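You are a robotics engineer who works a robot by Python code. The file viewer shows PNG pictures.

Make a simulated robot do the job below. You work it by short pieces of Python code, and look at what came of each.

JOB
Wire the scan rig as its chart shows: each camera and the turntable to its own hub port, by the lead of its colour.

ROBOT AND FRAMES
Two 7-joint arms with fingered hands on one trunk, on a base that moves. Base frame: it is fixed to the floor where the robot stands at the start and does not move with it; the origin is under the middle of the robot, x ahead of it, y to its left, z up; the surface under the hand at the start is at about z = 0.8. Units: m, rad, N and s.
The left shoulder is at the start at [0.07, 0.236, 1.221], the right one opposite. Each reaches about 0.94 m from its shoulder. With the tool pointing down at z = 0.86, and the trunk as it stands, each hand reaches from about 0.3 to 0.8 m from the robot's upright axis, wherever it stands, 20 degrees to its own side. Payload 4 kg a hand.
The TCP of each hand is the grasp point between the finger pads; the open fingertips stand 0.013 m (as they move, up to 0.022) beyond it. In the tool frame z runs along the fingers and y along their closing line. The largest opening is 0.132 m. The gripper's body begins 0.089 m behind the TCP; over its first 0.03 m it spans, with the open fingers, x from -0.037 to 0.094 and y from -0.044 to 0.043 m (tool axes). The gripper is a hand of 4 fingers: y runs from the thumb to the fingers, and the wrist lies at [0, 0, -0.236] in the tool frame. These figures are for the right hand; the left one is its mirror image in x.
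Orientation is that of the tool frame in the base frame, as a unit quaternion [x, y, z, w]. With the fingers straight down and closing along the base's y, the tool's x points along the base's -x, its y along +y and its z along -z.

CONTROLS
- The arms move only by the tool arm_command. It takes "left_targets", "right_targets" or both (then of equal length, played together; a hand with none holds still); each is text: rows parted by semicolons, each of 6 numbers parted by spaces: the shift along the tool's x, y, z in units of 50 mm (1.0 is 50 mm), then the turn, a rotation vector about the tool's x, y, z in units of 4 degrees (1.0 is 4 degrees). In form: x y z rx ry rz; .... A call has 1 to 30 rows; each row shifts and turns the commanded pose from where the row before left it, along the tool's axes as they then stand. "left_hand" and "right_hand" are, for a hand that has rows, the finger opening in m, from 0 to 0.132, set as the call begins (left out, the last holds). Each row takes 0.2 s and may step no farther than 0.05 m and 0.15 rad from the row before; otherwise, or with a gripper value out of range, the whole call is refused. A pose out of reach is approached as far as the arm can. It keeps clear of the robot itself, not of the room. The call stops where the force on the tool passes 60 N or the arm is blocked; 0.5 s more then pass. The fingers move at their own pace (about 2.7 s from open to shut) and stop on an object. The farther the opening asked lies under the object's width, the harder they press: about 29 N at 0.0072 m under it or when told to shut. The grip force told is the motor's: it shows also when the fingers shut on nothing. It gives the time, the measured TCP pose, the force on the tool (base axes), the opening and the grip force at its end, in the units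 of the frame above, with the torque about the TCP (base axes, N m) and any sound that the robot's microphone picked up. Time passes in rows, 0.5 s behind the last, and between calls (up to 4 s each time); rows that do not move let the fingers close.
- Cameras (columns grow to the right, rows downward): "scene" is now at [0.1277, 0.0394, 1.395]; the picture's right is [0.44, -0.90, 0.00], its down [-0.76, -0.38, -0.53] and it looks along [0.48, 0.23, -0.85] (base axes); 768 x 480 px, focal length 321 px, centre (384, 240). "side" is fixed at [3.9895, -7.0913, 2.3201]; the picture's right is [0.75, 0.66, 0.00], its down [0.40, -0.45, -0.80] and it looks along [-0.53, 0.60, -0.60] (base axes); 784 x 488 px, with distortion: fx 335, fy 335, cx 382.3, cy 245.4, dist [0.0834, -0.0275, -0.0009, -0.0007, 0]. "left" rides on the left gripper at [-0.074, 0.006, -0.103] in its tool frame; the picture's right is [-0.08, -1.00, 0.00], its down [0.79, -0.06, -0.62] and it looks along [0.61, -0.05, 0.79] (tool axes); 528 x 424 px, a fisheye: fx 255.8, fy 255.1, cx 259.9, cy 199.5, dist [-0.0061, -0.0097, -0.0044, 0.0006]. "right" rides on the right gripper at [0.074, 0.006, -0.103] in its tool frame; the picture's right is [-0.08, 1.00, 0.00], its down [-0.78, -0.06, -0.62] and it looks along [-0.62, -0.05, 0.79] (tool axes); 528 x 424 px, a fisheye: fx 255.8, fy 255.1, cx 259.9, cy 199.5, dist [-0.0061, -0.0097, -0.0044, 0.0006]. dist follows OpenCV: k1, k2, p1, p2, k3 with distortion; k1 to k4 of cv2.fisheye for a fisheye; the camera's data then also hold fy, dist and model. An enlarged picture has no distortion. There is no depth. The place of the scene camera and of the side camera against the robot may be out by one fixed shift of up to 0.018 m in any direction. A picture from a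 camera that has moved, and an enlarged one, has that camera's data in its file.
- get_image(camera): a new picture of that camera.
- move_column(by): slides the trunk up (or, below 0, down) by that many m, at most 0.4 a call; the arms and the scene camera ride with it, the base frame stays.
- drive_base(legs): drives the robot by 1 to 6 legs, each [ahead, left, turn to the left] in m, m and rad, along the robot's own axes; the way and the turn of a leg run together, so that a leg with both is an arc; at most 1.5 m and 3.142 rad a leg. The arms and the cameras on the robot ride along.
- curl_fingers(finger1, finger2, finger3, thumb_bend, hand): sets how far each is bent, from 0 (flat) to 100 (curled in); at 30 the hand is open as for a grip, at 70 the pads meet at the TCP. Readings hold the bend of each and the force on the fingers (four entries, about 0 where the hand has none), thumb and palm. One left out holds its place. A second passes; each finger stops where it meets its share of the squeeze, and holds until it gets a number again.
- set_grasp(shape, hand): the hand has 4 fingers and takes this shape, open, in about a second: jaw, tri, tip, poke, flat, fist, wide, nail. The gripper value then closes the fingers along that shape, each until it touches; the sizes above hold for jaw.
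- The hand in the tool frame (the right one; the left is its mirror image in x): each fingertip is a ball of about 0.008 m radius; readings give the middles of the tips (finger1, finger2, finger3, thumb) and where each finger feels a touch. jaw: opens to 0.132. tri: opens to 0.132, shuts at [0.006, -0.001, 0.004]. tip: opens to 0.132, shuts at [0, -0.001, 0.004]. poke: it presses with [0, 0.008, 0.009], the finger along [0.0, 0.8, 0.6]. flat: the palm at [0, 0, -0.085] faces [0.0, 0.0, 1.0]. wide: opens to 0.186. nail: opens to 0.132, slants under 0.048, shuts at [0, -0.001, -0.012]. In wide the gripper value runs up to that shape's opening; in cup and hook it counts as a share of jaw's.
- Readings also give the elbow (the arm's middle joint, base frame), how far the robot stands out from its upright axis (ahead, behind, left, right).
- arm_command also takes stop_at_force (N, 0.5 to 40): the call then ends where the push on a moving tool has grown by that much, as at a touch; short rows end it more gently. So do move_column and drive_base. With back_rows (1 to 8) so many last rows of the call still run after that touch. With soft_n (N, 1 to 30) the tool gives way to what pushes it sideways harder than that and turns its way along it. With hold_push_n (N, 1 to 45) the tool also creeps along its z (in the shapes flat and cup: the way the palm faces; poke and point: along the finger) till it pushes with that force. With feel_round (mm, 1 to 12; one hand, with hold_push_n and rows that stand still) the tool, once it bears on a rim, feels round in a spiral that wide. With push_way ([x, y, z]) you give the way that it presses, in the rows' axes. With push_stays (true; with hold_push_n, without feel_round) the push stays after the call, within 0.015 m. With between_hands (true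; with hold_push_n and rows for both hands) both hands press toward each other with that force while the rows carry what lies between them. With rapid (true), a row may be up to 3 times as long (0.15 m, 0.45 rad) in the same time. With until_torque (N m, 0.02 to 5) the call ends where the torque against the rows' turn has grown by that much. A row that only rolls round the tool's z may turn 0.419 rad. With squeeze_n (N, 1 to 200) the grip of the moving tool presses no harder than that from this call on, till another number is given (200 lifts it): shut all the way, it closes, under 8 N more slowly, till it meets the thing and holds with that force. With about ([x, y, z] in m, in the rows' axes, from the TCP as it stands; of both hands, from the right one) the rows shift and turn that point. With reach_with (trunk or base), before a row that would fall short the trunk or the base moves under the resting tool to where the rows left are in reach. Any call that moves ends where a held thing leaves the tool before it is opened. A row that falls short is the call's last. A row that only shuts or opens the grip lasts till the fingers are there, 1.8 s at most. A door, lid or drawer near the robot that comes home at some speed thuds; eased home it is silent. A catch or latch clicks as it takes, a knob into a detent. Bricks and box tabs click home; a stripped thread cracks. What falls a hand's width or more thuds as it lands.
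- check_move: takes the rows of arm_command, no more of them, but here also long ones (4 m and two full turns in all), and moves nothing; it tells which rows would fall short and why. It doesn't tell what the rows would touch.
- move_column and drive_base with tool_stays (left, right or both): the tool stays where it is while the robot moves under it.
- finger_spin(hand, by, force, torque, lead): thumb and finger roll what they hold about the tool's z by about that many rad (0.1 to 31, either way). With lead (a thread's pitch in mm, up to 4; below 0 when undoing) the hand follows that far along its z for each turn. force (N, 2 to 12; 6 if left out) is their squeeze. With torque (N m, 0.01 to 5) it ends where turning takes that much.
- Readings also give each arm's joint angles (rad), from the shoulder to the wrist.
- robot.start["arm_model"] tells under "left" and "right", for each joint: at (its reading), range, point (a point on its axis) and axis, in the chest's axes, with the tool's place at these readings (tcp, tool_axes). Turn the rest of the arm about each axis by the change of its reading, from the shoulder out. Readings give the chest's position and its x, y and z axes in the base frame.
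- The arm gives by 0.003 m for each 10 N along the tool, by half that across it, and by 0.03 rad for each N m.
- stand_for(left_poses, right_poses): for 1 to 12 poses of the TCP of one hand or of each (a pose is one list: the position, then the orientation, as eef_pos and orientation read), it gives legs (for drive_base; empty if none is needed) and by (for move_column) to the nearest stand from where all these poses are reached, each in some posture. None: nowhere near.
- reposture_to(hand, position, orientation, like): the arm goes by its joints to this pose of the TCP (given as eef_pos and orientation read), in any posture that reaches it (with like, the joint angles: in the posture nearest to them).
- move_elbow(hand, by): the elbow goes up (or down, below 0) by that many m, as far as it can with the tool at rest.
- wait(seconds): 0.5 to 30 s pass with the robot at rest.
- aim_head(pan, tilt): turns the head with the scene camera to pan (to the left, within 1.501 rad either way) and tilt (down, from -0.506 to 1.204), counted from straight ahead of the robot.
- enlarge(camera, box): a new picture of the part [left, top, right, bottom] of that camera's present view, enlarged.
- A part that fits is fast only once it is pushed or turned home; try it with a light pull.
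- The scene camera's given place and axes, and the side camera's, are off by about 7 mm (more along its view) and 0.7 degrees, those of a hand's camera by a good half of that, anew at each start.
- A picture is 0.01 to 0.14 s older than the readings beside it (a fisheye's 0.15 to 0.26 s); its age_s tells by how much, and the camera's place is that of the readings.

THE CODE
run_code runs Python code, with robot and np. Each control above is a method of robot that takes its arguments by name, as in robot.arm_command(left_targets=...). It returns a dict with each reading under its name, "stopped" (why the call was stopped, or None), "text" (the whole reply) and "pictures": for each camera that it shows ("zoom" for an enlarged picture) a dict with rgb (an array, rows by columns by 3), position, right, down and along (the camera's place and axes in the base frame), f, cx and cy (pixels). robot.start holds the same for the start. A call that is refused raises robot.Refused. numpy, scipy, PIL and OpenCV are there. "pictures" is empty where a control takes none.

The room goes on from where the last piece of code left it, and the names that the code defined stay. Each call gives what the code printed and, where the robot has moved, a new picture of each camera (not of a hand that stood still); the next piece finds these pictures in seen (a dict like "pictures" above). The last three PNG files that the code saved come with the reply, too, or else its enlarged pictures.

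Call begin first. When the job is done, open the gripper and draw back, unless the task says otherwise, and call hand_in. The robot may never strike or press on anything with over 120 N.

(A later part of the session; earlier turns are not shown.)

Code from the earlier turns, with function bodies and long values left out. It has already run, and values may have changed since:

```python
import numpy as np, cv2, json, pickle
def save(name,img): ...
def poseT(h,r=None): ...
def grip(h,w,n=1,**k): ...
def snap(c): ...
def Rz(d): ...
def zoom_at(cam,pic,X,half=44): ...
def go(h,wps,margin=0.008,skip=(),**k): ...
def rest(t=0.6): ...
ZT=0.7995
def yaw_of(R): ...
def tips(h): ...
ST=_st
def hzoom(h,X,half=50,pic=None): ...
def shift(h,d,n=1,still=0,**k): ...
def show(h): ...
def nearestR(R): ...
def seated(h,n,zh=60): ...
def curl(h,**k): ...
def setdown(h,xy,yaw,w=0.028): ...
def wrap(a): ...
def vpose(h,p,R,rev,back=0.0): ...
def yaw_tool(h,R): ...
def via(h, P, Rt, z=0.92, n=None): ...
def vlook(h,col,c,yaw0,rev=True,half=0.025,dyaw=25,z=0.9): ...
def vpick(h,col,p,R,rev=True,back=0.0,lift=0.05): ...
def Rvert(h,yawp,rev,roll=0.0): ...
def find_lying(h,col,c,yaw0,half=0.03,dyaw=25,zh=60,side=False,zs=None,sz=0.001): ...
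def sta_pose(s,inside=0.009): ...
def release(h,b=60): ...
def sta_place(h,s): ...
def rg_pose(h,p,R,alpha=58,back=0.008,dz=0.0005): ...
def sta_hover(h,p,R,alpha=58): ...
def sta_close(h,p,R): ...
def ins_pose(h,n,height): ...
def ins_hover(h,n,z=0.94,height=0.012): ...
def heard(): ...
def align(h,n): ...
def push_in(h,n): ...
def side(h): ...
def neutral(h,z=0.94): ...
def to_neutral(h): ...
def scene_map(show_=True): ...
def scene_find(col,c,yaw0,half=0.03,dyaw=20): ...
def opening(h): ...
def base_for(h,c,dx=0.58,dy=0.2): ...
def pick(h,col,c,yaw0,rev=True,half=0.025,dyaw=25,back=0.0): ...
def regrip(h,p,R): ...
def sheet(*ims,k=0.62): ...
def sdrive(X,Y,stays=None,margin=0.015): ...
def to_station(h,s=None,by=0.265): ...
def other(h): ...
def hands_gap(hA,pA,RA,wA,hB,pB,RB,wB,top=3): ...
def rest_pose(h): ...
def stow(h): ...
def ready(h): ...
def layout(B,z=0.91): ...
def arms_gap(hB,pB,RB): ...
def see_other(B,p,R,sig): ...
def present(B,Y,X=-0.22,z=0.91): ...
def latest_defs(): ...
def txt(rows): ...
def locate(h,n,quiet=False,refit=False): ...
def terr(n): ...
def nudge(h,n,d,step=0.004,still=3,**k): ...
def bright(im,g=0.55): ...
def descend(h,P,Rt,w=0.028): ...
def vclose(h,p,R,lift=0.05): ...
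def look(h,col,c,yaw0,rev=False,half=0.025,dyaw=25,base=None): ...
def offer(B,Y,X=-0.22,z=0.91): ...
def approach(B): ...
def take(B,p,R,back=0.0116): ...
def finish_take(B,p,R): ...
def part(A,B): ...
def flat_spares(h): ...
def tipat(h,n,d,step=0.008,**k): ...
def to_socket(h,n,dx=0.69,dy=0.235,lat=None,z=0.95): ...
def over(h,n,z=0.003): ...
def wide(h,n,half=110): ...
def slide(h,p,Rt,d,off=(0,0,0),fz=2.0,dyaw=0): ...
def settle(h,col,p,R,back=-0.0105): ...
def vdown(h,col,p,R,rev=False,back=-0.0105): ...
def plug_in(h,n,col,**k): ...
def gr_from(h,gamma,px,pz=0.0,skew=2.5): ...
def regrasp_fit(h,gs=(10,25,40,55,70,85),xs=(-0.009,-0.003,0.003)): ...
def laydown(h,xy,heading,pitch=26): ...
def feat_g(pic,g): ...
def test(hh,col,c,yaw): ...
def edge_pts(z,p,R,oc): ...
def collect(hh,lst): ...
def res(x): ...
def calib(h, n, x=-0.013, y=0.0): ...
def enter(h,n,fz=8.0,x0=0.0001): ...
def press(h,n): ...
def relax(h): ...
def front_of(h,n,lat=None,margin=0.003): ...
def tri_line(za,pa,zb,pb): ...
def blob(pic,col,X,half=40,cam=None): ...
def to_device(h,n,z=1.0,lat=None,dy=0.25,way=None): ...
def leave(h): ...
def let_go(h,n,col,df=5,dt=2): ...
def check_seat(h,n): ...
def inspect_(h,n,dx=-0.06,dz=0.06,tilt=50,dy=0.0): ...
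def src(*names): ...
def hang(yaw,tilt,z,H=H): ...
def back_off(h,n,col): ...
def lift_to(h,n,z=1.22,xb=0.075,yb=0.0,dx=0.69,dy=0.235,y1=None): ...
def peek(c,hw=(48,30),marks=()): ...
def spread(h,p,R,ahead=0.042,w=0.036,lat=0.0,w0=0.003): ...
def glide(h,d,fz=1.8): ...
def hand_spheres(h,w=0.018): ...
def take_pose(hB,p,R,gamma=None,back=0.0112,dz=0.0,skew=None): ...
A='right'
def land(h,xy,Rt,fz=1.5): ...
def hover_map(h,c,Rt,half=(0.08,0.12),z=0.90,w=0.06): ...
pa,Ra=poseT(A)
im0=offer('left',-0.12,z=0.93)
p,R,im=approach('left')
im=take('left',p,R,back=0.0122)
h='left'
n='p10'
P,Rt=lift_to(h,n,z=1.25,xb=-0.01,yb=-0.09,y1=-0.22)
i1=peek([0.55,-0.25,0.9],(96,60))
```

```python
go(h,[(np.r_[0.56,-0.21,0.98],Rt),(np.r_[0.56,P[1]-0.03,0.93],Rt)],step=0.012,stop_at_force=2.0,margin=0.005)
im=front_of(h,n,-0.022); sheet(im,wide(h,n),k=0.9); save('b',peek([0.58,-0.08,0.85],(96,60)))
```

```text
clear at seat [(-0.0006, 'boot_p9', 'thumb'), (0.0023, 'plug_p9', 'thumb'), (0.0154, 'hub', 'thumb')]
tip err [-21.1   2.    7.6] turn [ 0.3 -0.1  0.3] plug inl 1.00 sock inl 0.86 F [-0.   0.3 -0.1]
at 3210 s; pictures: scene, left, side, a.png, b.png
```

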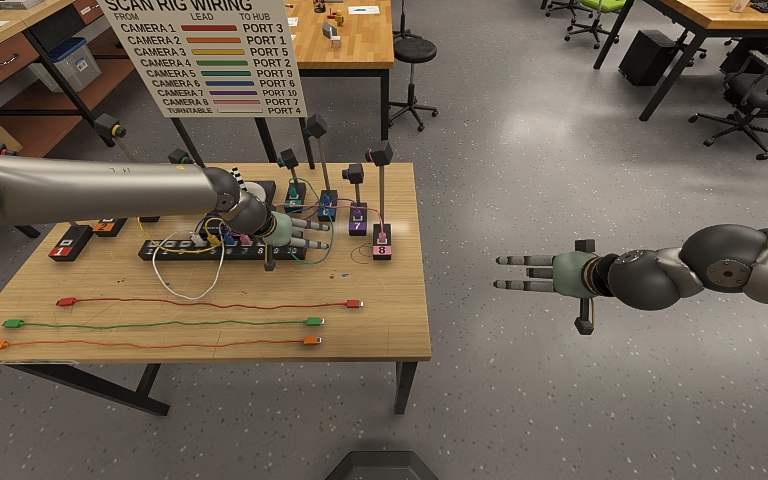

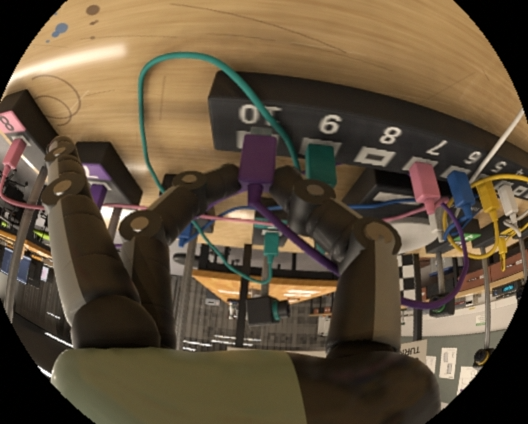

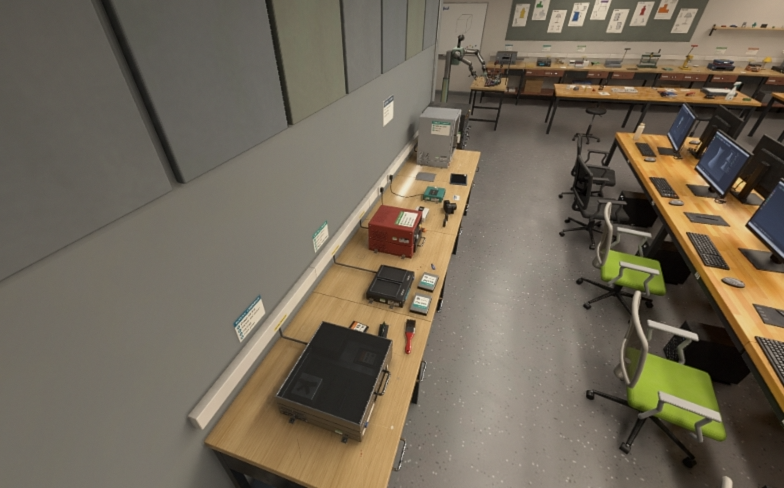

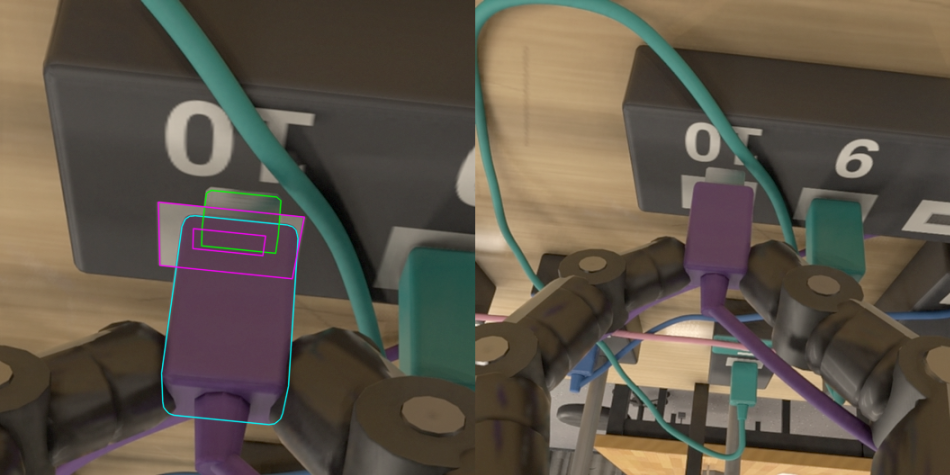

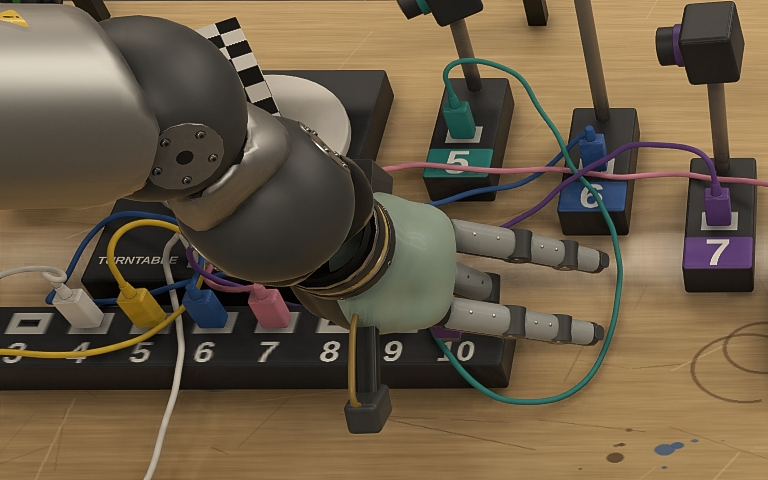

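```python
nudge(h,n,[-0.013,-0.008,0.008],stop_at_force=3); calib(h,n,x=-0.013,y=-0.008)
nudge(h,n,[0,-0.006,0.003],stop_at_force=3); nudge(h,n,[0,0,0.004],stop_at_force=3); rest(0.5); locate(h,n)
nudge(h,n,[0,0,0.003],stop_at_force=3); rest(0.5); im=locate(h,n); show(h); sheet(im,wide(h,n),k=0.9)
```

```text
touch [0.2, 0.1, 0.1, 2.1] tip [-13.3  -8.8   0.1] -> along ray 0.6 mm
tip err [-12.9  -9.1   3.2] turn [ 0.3 -0.1  0.3] plug inl 0.85 sock inl 0.95 F [-0.3 -0.5  0.1]
tip err [-0.6  0.5  3.6] turn [ 0.2 -0.1  0.2] plug inl 0.99 sock inl 0.98 F [ 0.1  0.1 -0.2]
tip err [ 0.5 -0.1  2.7] turn [ 0.2 -0.1  0.2] plug inl 0.97 sock inl 1.00 F [ 0.  -0.  -0.2]
left fingers w 0.1033 bend [3.0, 67.0, 0.0, 66.0] ff [0.0, 21.8, 0.1, 0.0, 21.6, 0.1] tips [[-0.023, 0.1002, -0.0102], [-0.0002, 0.0139, 0.0058], [0.0225, 0.103, -0.013], [0.0005, -0.0156, 0.0035]]
at 3224 s; pictures: scene, left, side, a.png
```

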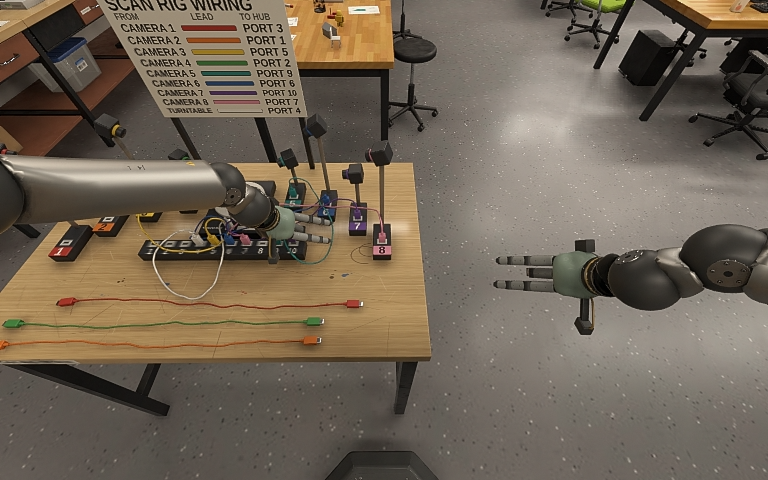

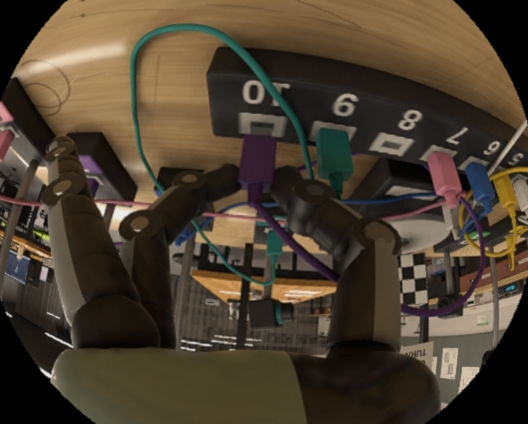

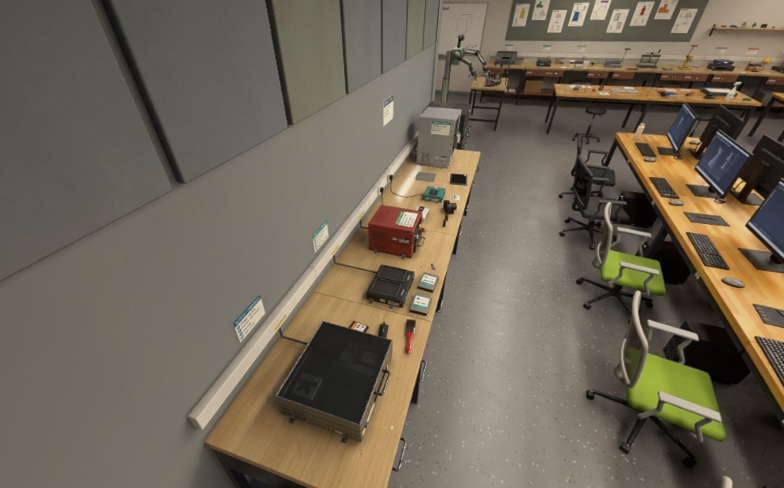

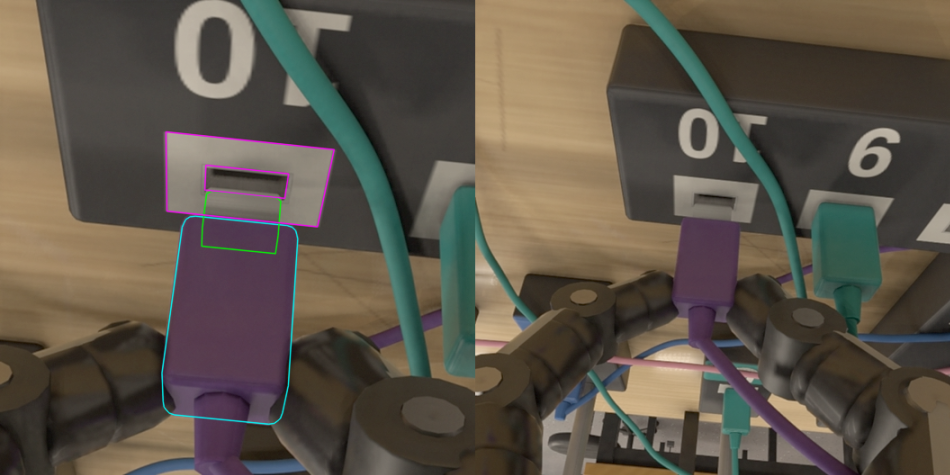

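```python
plug_in(h,n,'purple',dt=1.5)
```

```text
tip err [-0.4  0.3  1.8] turn [ 0.2 -0.2  0.2] plug inl 0.95 sock inl 1.00 F [-0.2 -0.   0.2]
[0.4, 0.6, 1.2, 2.6, 3.4, 5.2, 5.8, 6.5, 6.8, 8.3]
tip err [-0.2 -0.2 -3.9] turn [1.4 3.  0.6] plug inl 1.00 sock inl 0.98 F [0.1 1.8 8. ]
  > heard: snap
[9.5, 10.3, 10.3, 8.4, 'snap', 8.6, 8.9, 11.3, 13.3, 14.8] F [-1.5  3.  14.8]
tip err [-0.2 -0.2 -8.8] turn [0.4 4.3 0.3] plug inl 0.95 sock inl 0.98 F [-1.1  3.  14.9]
relaxed [-0.8 -0.6 -0.2]
released ff [0.0, 0.0, 0.1, 0.1, 1.4, 0.0] open 0.0239 F [-0.3 -1.   0.2]
[-0.   0.7 -0.5] [ 0.1  0.2 -0.1]
seated p10 gap mm 0.58 inl 1.00 1.00
at 3253 s; pictures: scene, left, side, a.png
```

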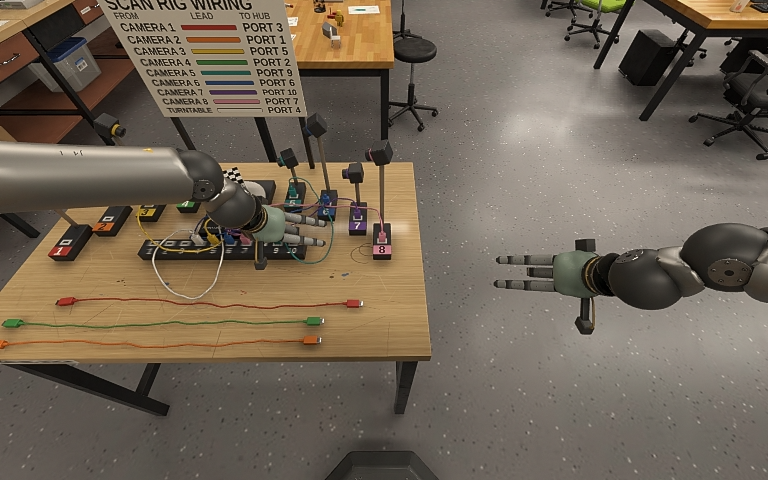

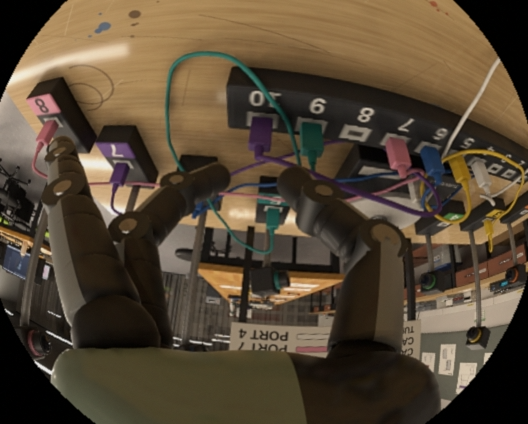

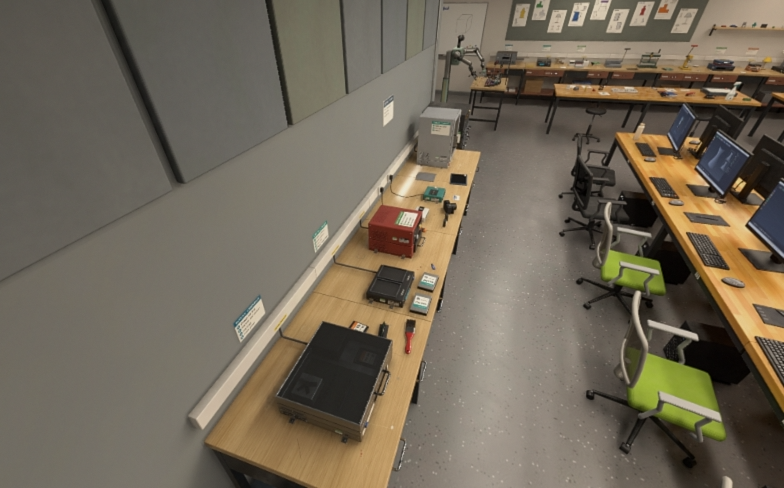

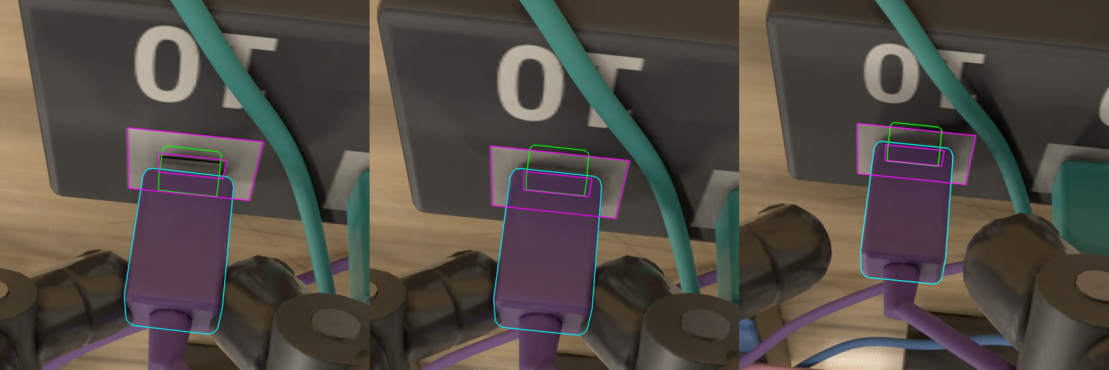

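```python
r=shift(h,[-0.06,0,0.04],6,1,stop_at_force=2); leave(h); stow(h); sdrive(-0.18,0.03)
im=scene_map(); z=zoom_at('scene',snap('scene'),[0.56,0.2,0.83],(72,45)); save('a',z['rgb'])
for col,c,y in [('red',(0.375,0.38),85),('red',(0.353,-0.324),-92),('green',(0.3075,0.47),88),('green',(0.305,-0.232),-90),('orange',(0.254,0.472),88),('orange',(0.26,-0.23),-88)]: print(col,scene_find(col,c,y))
```

```text
scene loc inl 0.94
red (array([0.3605, 0.376 ]), 97.5, 0.41)
red (array([ 0.3495, -0.319 ]), -92.0, 0.26)
green (array([0.307 , 0.4695]), 88.0, 0.55)
green (array([ 0.3065, -0.2315]), -87.5, 0.42)
orange (array([0.2545, 0.47  ]), 90.5, 0.65)
orange (array([ 0.2595, -0.229 ]), -88.0, 0.52)
at 3267 s; pictures: scene, right, left, side, map.png, a.png
```

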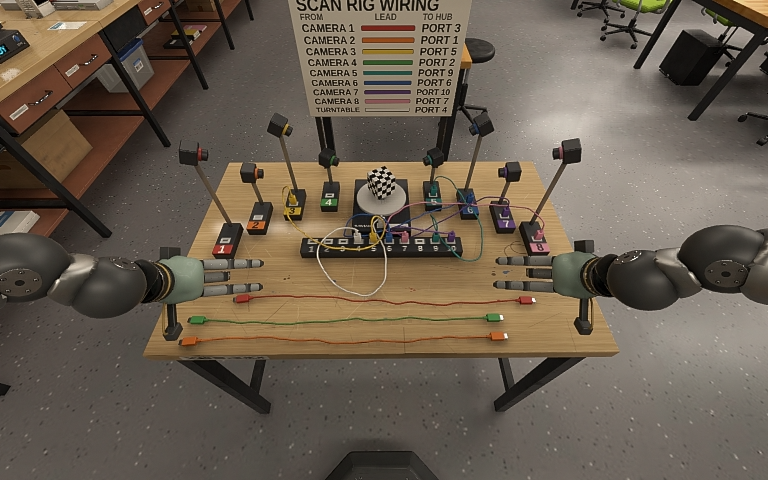

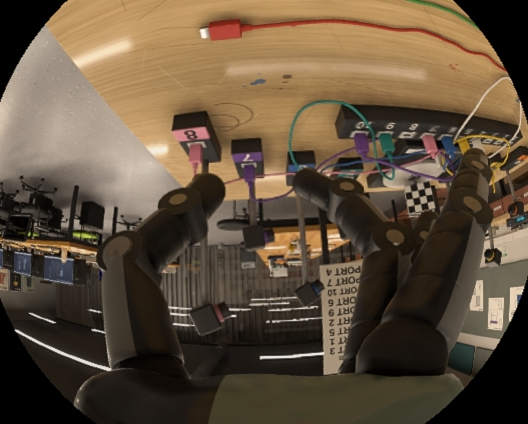

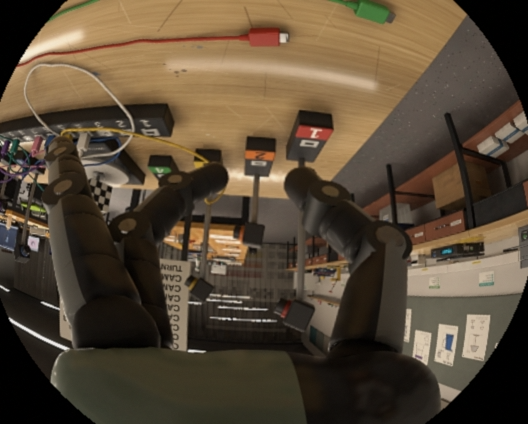

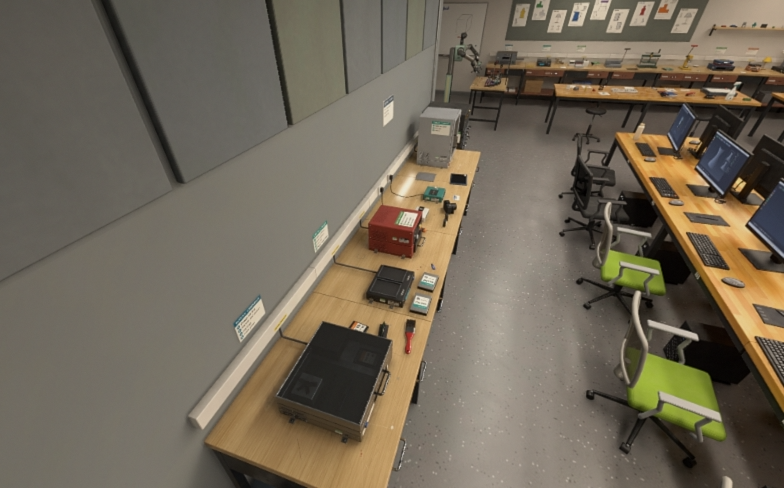

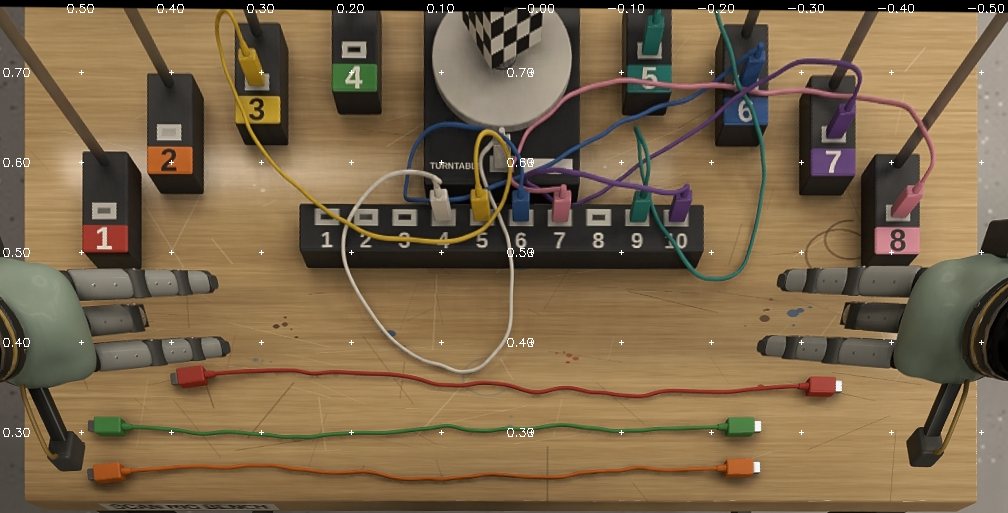

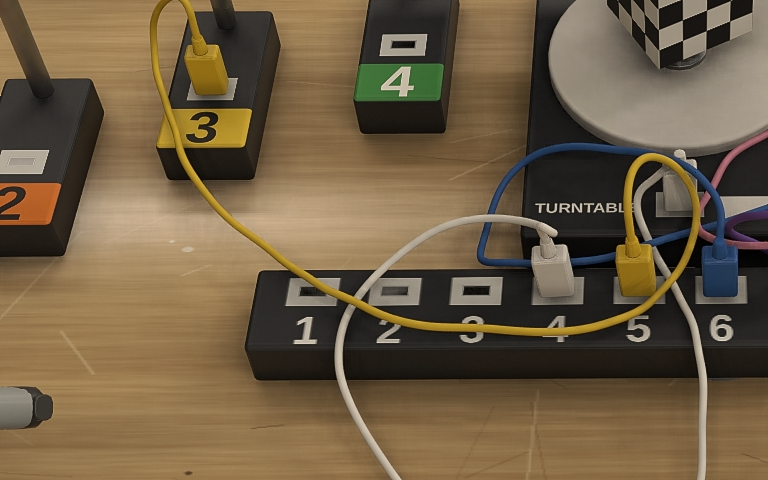

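```python
A='right'; col='red'
p,R,im=look(A,col,(0.3495,-0.319),-92,half=0.03)
p,R,im1=vdown(A,col,p,R,back=-0.0108); im2=vclose(A,p,R); sheet(im,im1,im2,k=0.7)
```

```text
red p [ 0.3479 -0.3259  0.8055] yaw -91.3 inl 0.91 score 0.90
red p [ 0.3484 -0.3261  0.8058] yaw -91.4 inl 0.88 score 0.83
red p [ 0.3487 -0.3248  0.8047] yaw -91.3 inl 0.97 score 0.88
red p [ 0.3494 -0.3251  0.8059] yaw -91.3 inl 0.98 score 0.87
red p [ 0.3483 -0.3245  0.8057] yaw -91.1 inl 0.98 score 0.88
down: heights [11.2 12.7] ff [0.1, 3.1, 0.0, 0.1, 3.2, 0.0] F [0.6 0.4 6.3] tips in plug [[10.0, -20.7, 5.1], [10.3, 24.2, 6.9]]
inhand: pinch in plug [10.5  0.   4.9] gamma 89.1 change [1.4 1.2 0.3] [1.8 0.  2.5] inl 0.97 score 0.86
inhand: pinch in plug [10.5  0.3  4.7] gamma 89.9 change [ 0.1 -0.3 -0. ] [-0.2 -0.8 -0.1] inl 0.95 score 0.84
ff [0.0, 15.0, 0.1, 0.0, 15.0, 0.0] open 0.0128 F [-0.  -0.1 -0.1]
at 3295 s; pictures: scene, right, left, side, a.png
```

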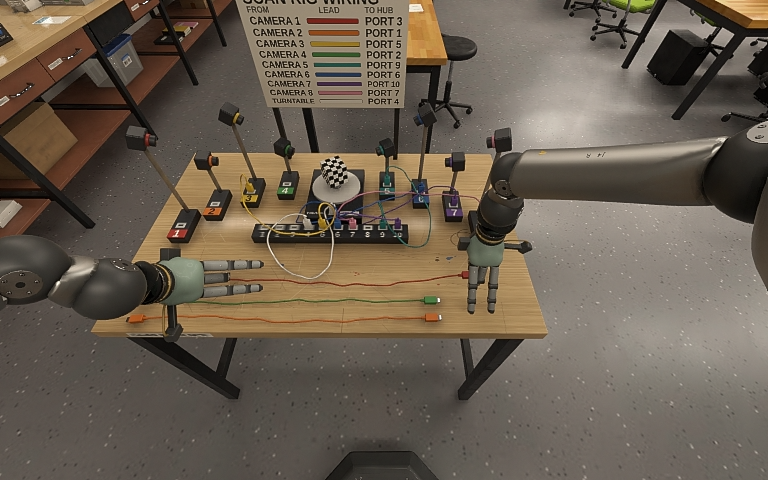

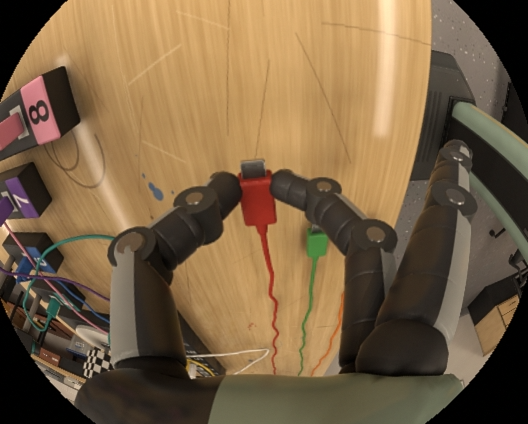

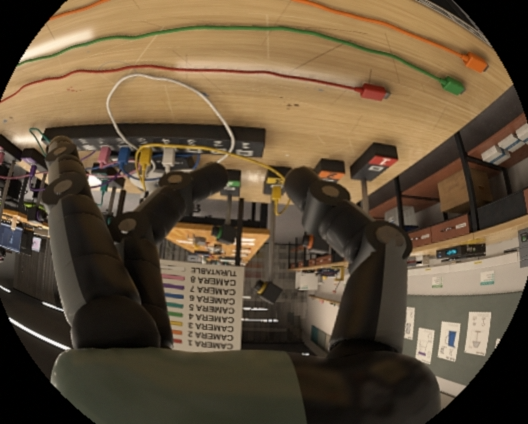

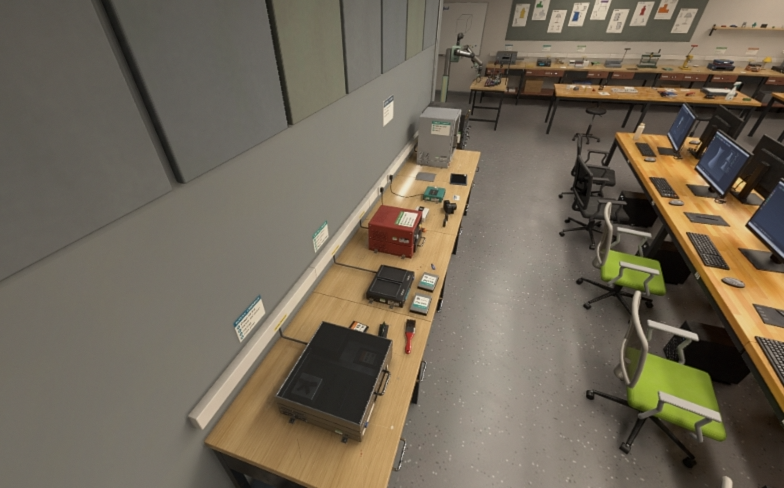

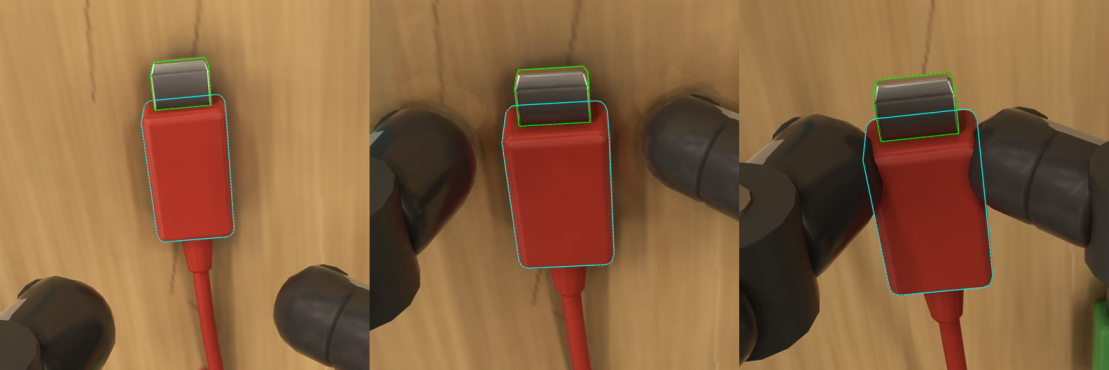

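```python
pa,Ra=poseT(A); go(A,[(np.r_[pa[0],pa[1]+0.05,0.92],Ra)],stop_at_force=2)
im0=offer('left',-0.17,z=0.92); p,R,im=approach('left'); sheet(im0,im,k=0.9)
```

```text
inhand: pinch in plug [10.4  0.5  4.2] gamma 90.3 change [ 0.2 -0.1  0.4] [ 0.5 -0.4 -0.1] inl 0.87 score 0.79
[(('finger', 'thumb'), 0.0039), (('thumb', 'finger'), 0.0063), (('palm', 'cam'), 0.0175), (('thumb', 'thumb'), 0.0236)]
seen: off [-0.1  1.3 -0. ] [ 0.5 -0.8  0. ] score 0.98
at 3312 s; pictures: scene, right, left, side, a.png
```

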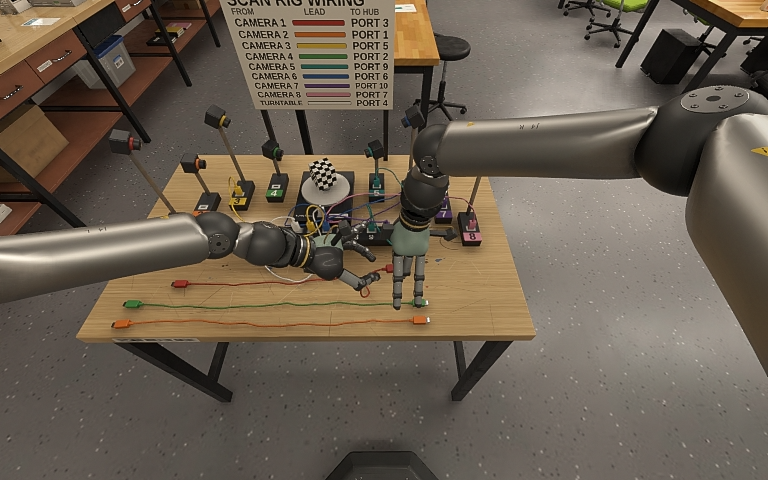

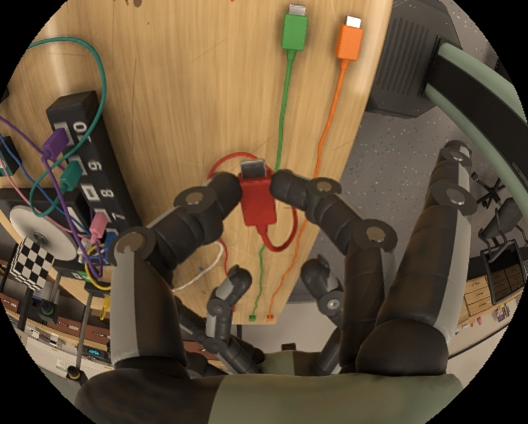

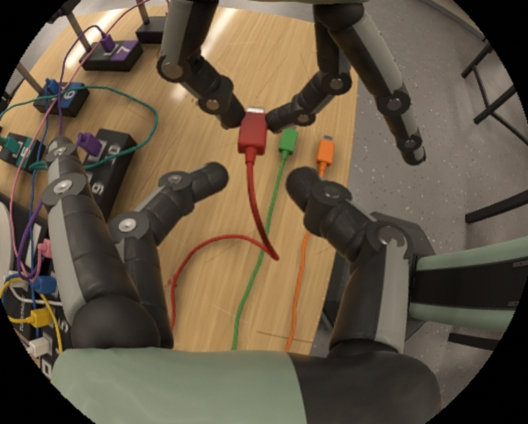

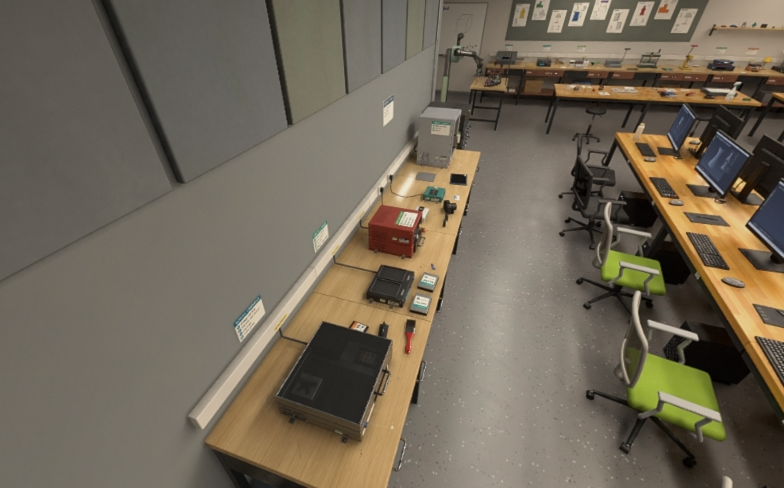

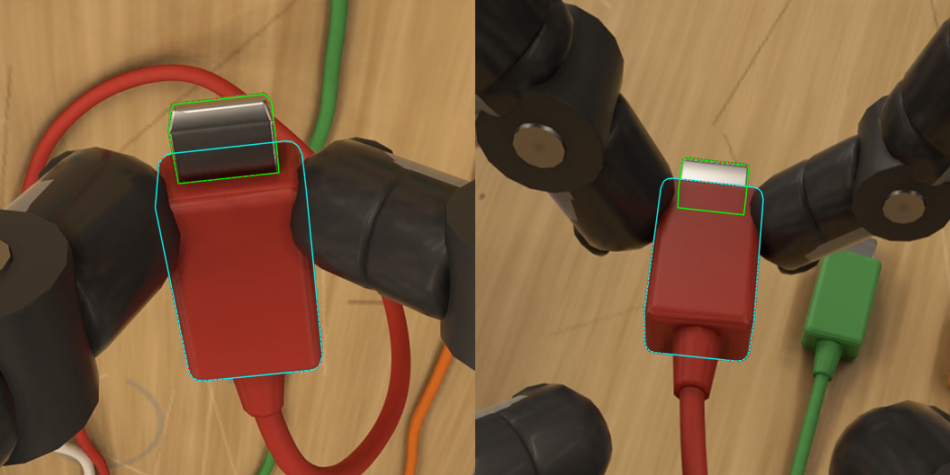

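```python
im0=take('left',p,R,back=0.0118); h='left'; n='c1'
im=to_device(h,n,z=1.03,lat=0.0); sheet(im0,im,wide(h,n),k=0.7)
```

```text
seen: off [-0.2  0.9  0.7] [-0.   0.1  0.2] score 0.98
seen: off [-0.4 -0.4 -0.8] [-0.1  0.2 -0.1] score 0.98
seen: off [ 1.  -0.3 -0.3] [0.1 0.2 0. ] score 0.97
tips in plug [[-11.1, 22.1, -0.1], [-11.0, -23.8, -1.3]]
B [0.1, 4.7, 0.0, 0.0, 4.3, 0.0] A [0.1, 15.4, 0.0, 0.0, 14.9, 0.0] [ 0.1 -0.2 -0. ]
seen: off [-0.  -0.1 -0. ] [ 0.4  0.1 -0.1] score 0.96
B [0.1, 12.8, 0.1, 0.0, 12.6, 0.1] tips in plug [[-12.1, 14.7, -0.1], [-12.3, -15.6, 0.5]]
inhand: pinch in plug [-10.5  -0.5  -0.9] gamma 27.2 change [-0.3 -0.1  0.3] [-1.1  0.  -0.4] inl 1.00 score 0.97
ff [0.1, 21.8, 0.0, 0.1, 21.8, 0.0]
clear at seat [(0.0153, 'stand1', 'thumb'), (0.0398, 'pole1', 'thumb'), (0.0453, 'table', 'thumb')]
tip err [-21.   -0.4   8.5] turn [-0.2  0.2  0.3] plug inl 1.00 sock inl 0.95 F [ 0.3 -0.1 -0.4]
at 3356 s; pictures: scene, right, left, side, a.png
```

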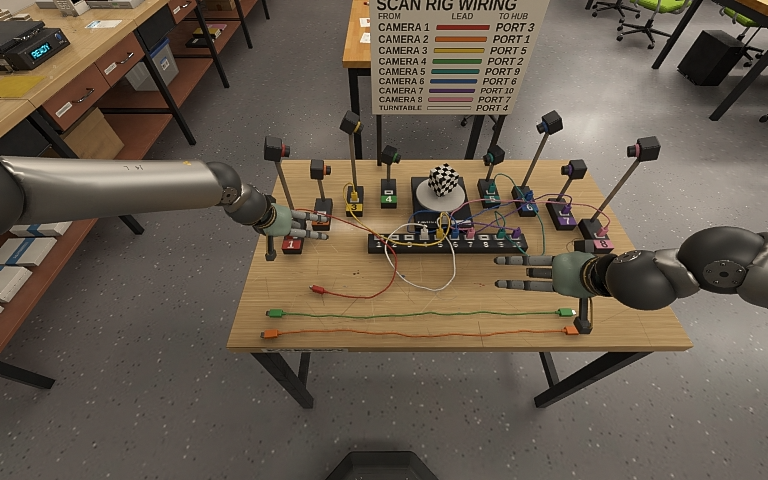

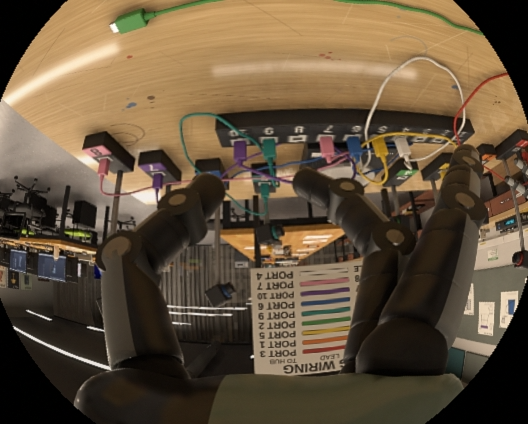

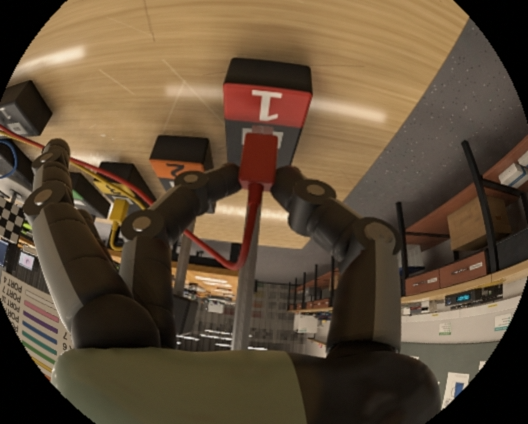

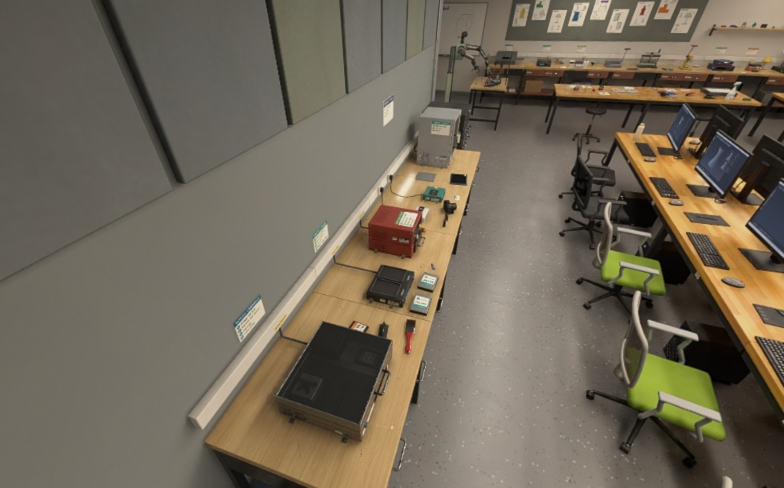

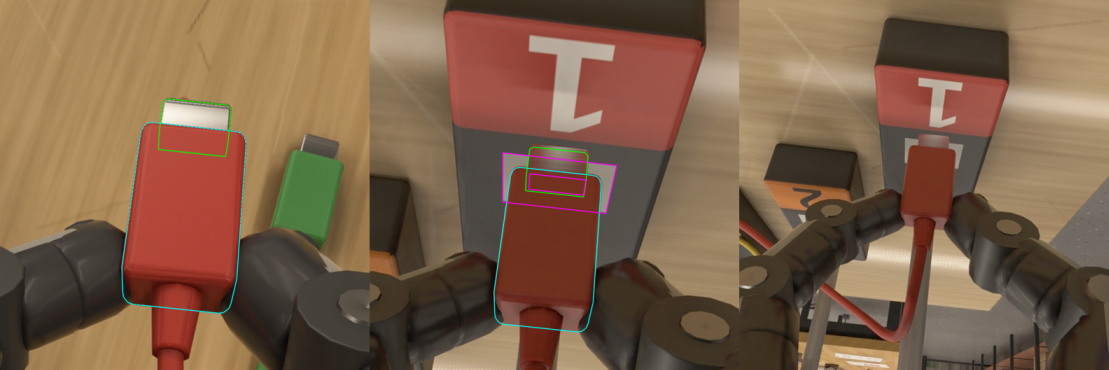

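```python
calib(h,n); over(h,n); plug_in(h,n,'red')
```

```text
touch [-0.3, 0.0, 0.0, 0.0, 0.4, 1.6, 2.5] tip [-13.7   0.4  -0.4] -> along ray -0.2 mm
tip err [-13.1   0.2   3. ] turn [-0.2  0.2  0.3] plug inl 1.00 sock inl 0.92 F [0.1 0.1 0.2]
tip err [-0.5 -0.1  5.9] turn [-0.2  0.2  0.3] plug inl 1.00 sock inl 0.88 F [ 0.  -0.3 -0.1]
tip err [ 0.9 -0.2  3.2] turn [-0.2  0.2  0.3] plug inl 1.00 sock inl 0.88 F [-0.1  0.  -0.2]
tip err [0.  0.2 1.2] turn [-0.2  0.2  0.3] plug inl 1.00 sock inl 0.95 F [-0.1  0.6 -0.6]
[-0.1, 1.1, 2.9, 4.1, 5.4, 5.5, 5.9, 7.4, 7.8, 8.8]
tip err [ 0.2  0.2 -4.4] turn [-0.2  0.2  1. ] plug inl 1.00 sock inl 0.97 F [ 1.  -1.   8.5]
  > heard: snap
[9.5, 10.4, 8.1, 'snap', 8.5, 8.7, 11.0, 12.7, 14.8] F [ 0.3  0.5 14.8]
tip err [-0.1  0.3 -9.2] turn [0.1 1.2 1. ] plug inl 1.00 sock inl 0.97 F [ 0.1  1.1 14.7]
relaxed [ 2.3 -1.5  1.9]
released ff [0.1, 0.0, 0.0, 0.1, 0.0, 0.0] open 0.0261 F [-0.  -0.  -0.1]
[0.5 0.6 0. ] [-0.2  0.  -0.1]
seated c1 gap mm -0.06 inl 1.00 0.94
at 3400 s; pictures: scene, left, side, a.png
```

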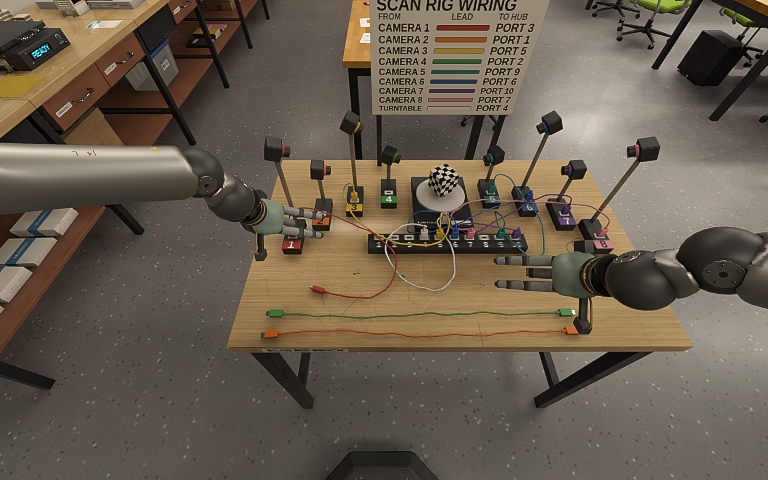

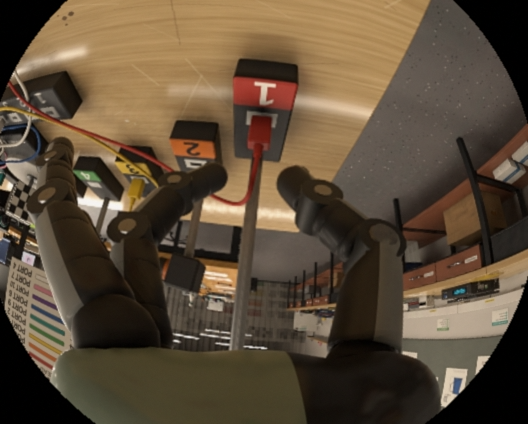

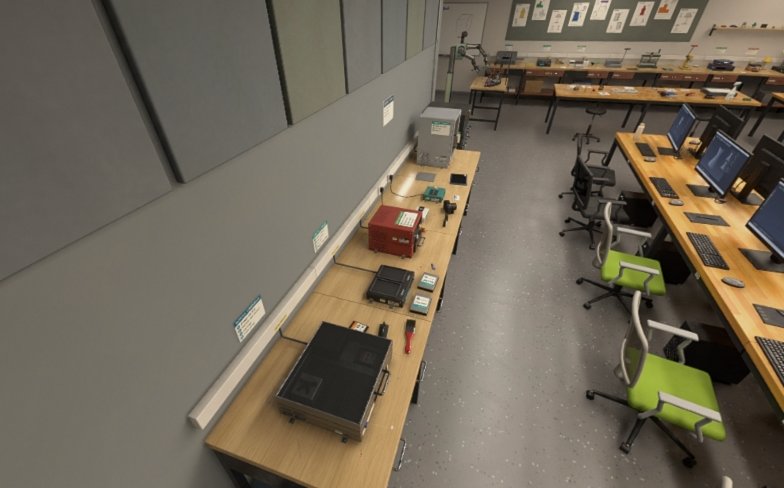

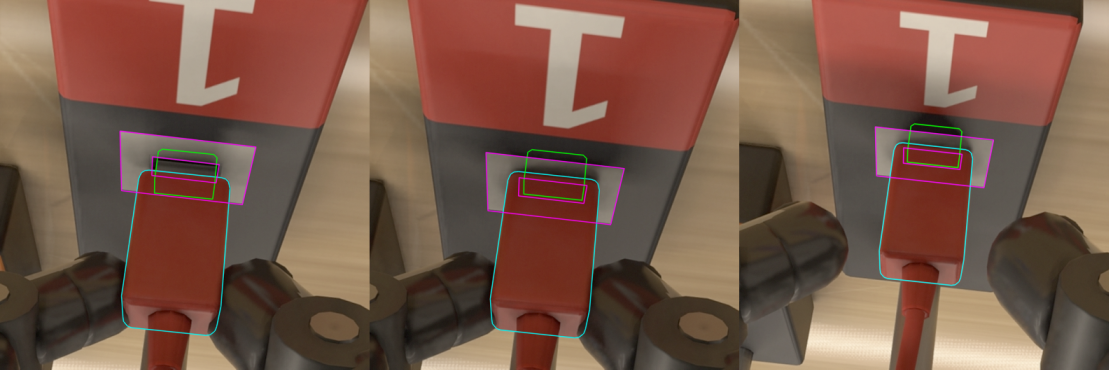

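```python
r=shift(h,[-0.06,0,0.04],6,1,stop_at_force=2); leave(h); A='left'; col='red'
p,R,im=look(A,col,(0.365,0.37),75,half=0.03); save('a',im)
```

```text
red p [0.3614 0.3669 0.8059] yaw 61.6 inl 0.56 score 0.28
Traceback (most recent call last):
  File "code268", line 2, in <module>
    p,R,im=look(A,col,(0.365,0.37),75,half=0.03); save('a',im)
           ~~~~^^^^^^^^^^^^^^^^^^^^^^^^^^^^^^^^^
Bad: plug not found
at 3417 s; pictures: scene, right, left, side, a.png
```

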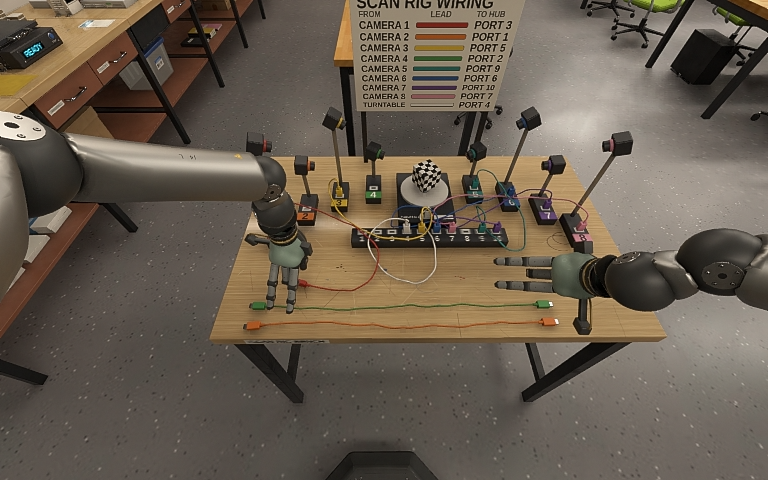

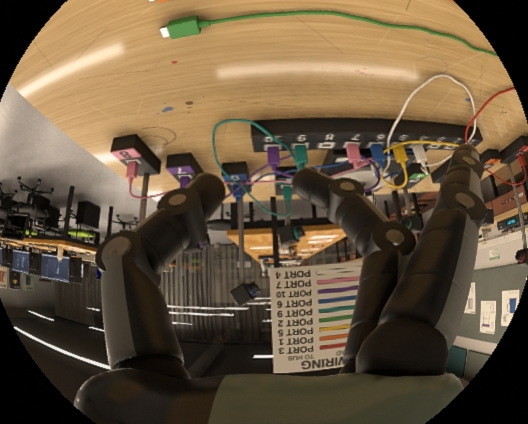

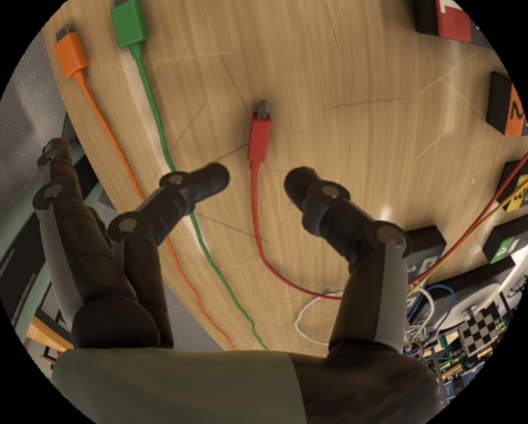

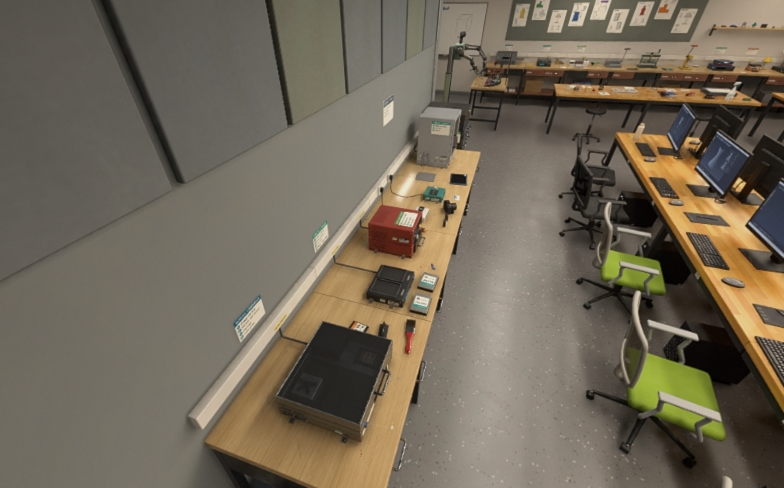

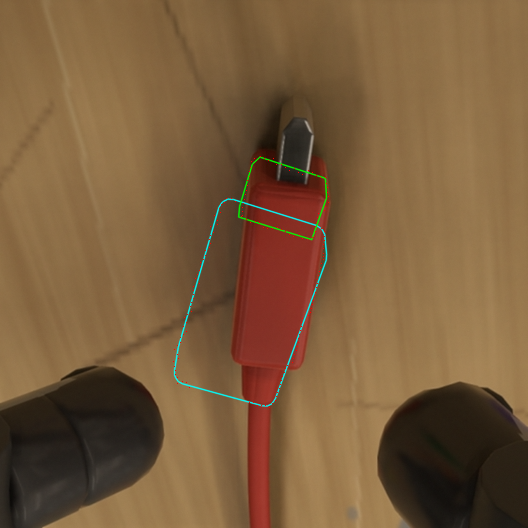

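```python
p,R,im=find_lying(A,col,(0.367,0.372),70,0.015,side=True); yaw=yaw_of(R); Rf=Rz(yaw); Rt=Rvert(A,yaw,False)
grip(A,0.06,6); show(A); T=np.array(ST['r'][A+'_fingertips'])[3]; u=Rt[:,1]; print('push dir',u)
P=np.r_[(p-u*(0.006+0.0095+0.006))[:2],ZT+0.0205]-Rt@T
go(A,[(P+[0,0,0.02],Rt),(P,Rt)],margin=0.003,step=0.008,stop_at_force=3); rest(0.5)
p,R,im=find_lying(A,col,p,yaw,0,side=True); print(((tips(A)[3]-p)@Rf*1000).round(1))
shift(A,u*0.022,11,3,stop_at_force=3); im2=hzoom(A,p,70)['rgb']; sheet(im,im2,k=0.9)
```

```text
red p [0.3679 0.3744 0.8079] yaw 72.1 inl 0.93 score 0.81
left tip w 0.0591 bend [1.0, 52.0, 3.0, 52.0] ff [0.1, 0.0, 0.1, 0.0, 0.0, 0.0] tips [[-0.0229, 0.1027, -0.0115], [-0.0002, 0.0374, 0.0047], [0.0232, 0.0993, -0.0104], [0.0002, -0.0388, 0.0041]]
push dir [-0.9517  0.3071  0.    ]
red p [0.3683 0.3748 0.8078] yaw 72.0 inl 0.93 score 0.85
[  0.9 -20.3  13. ]
at 3425 s; pictures: scene, left, side, a.png
```

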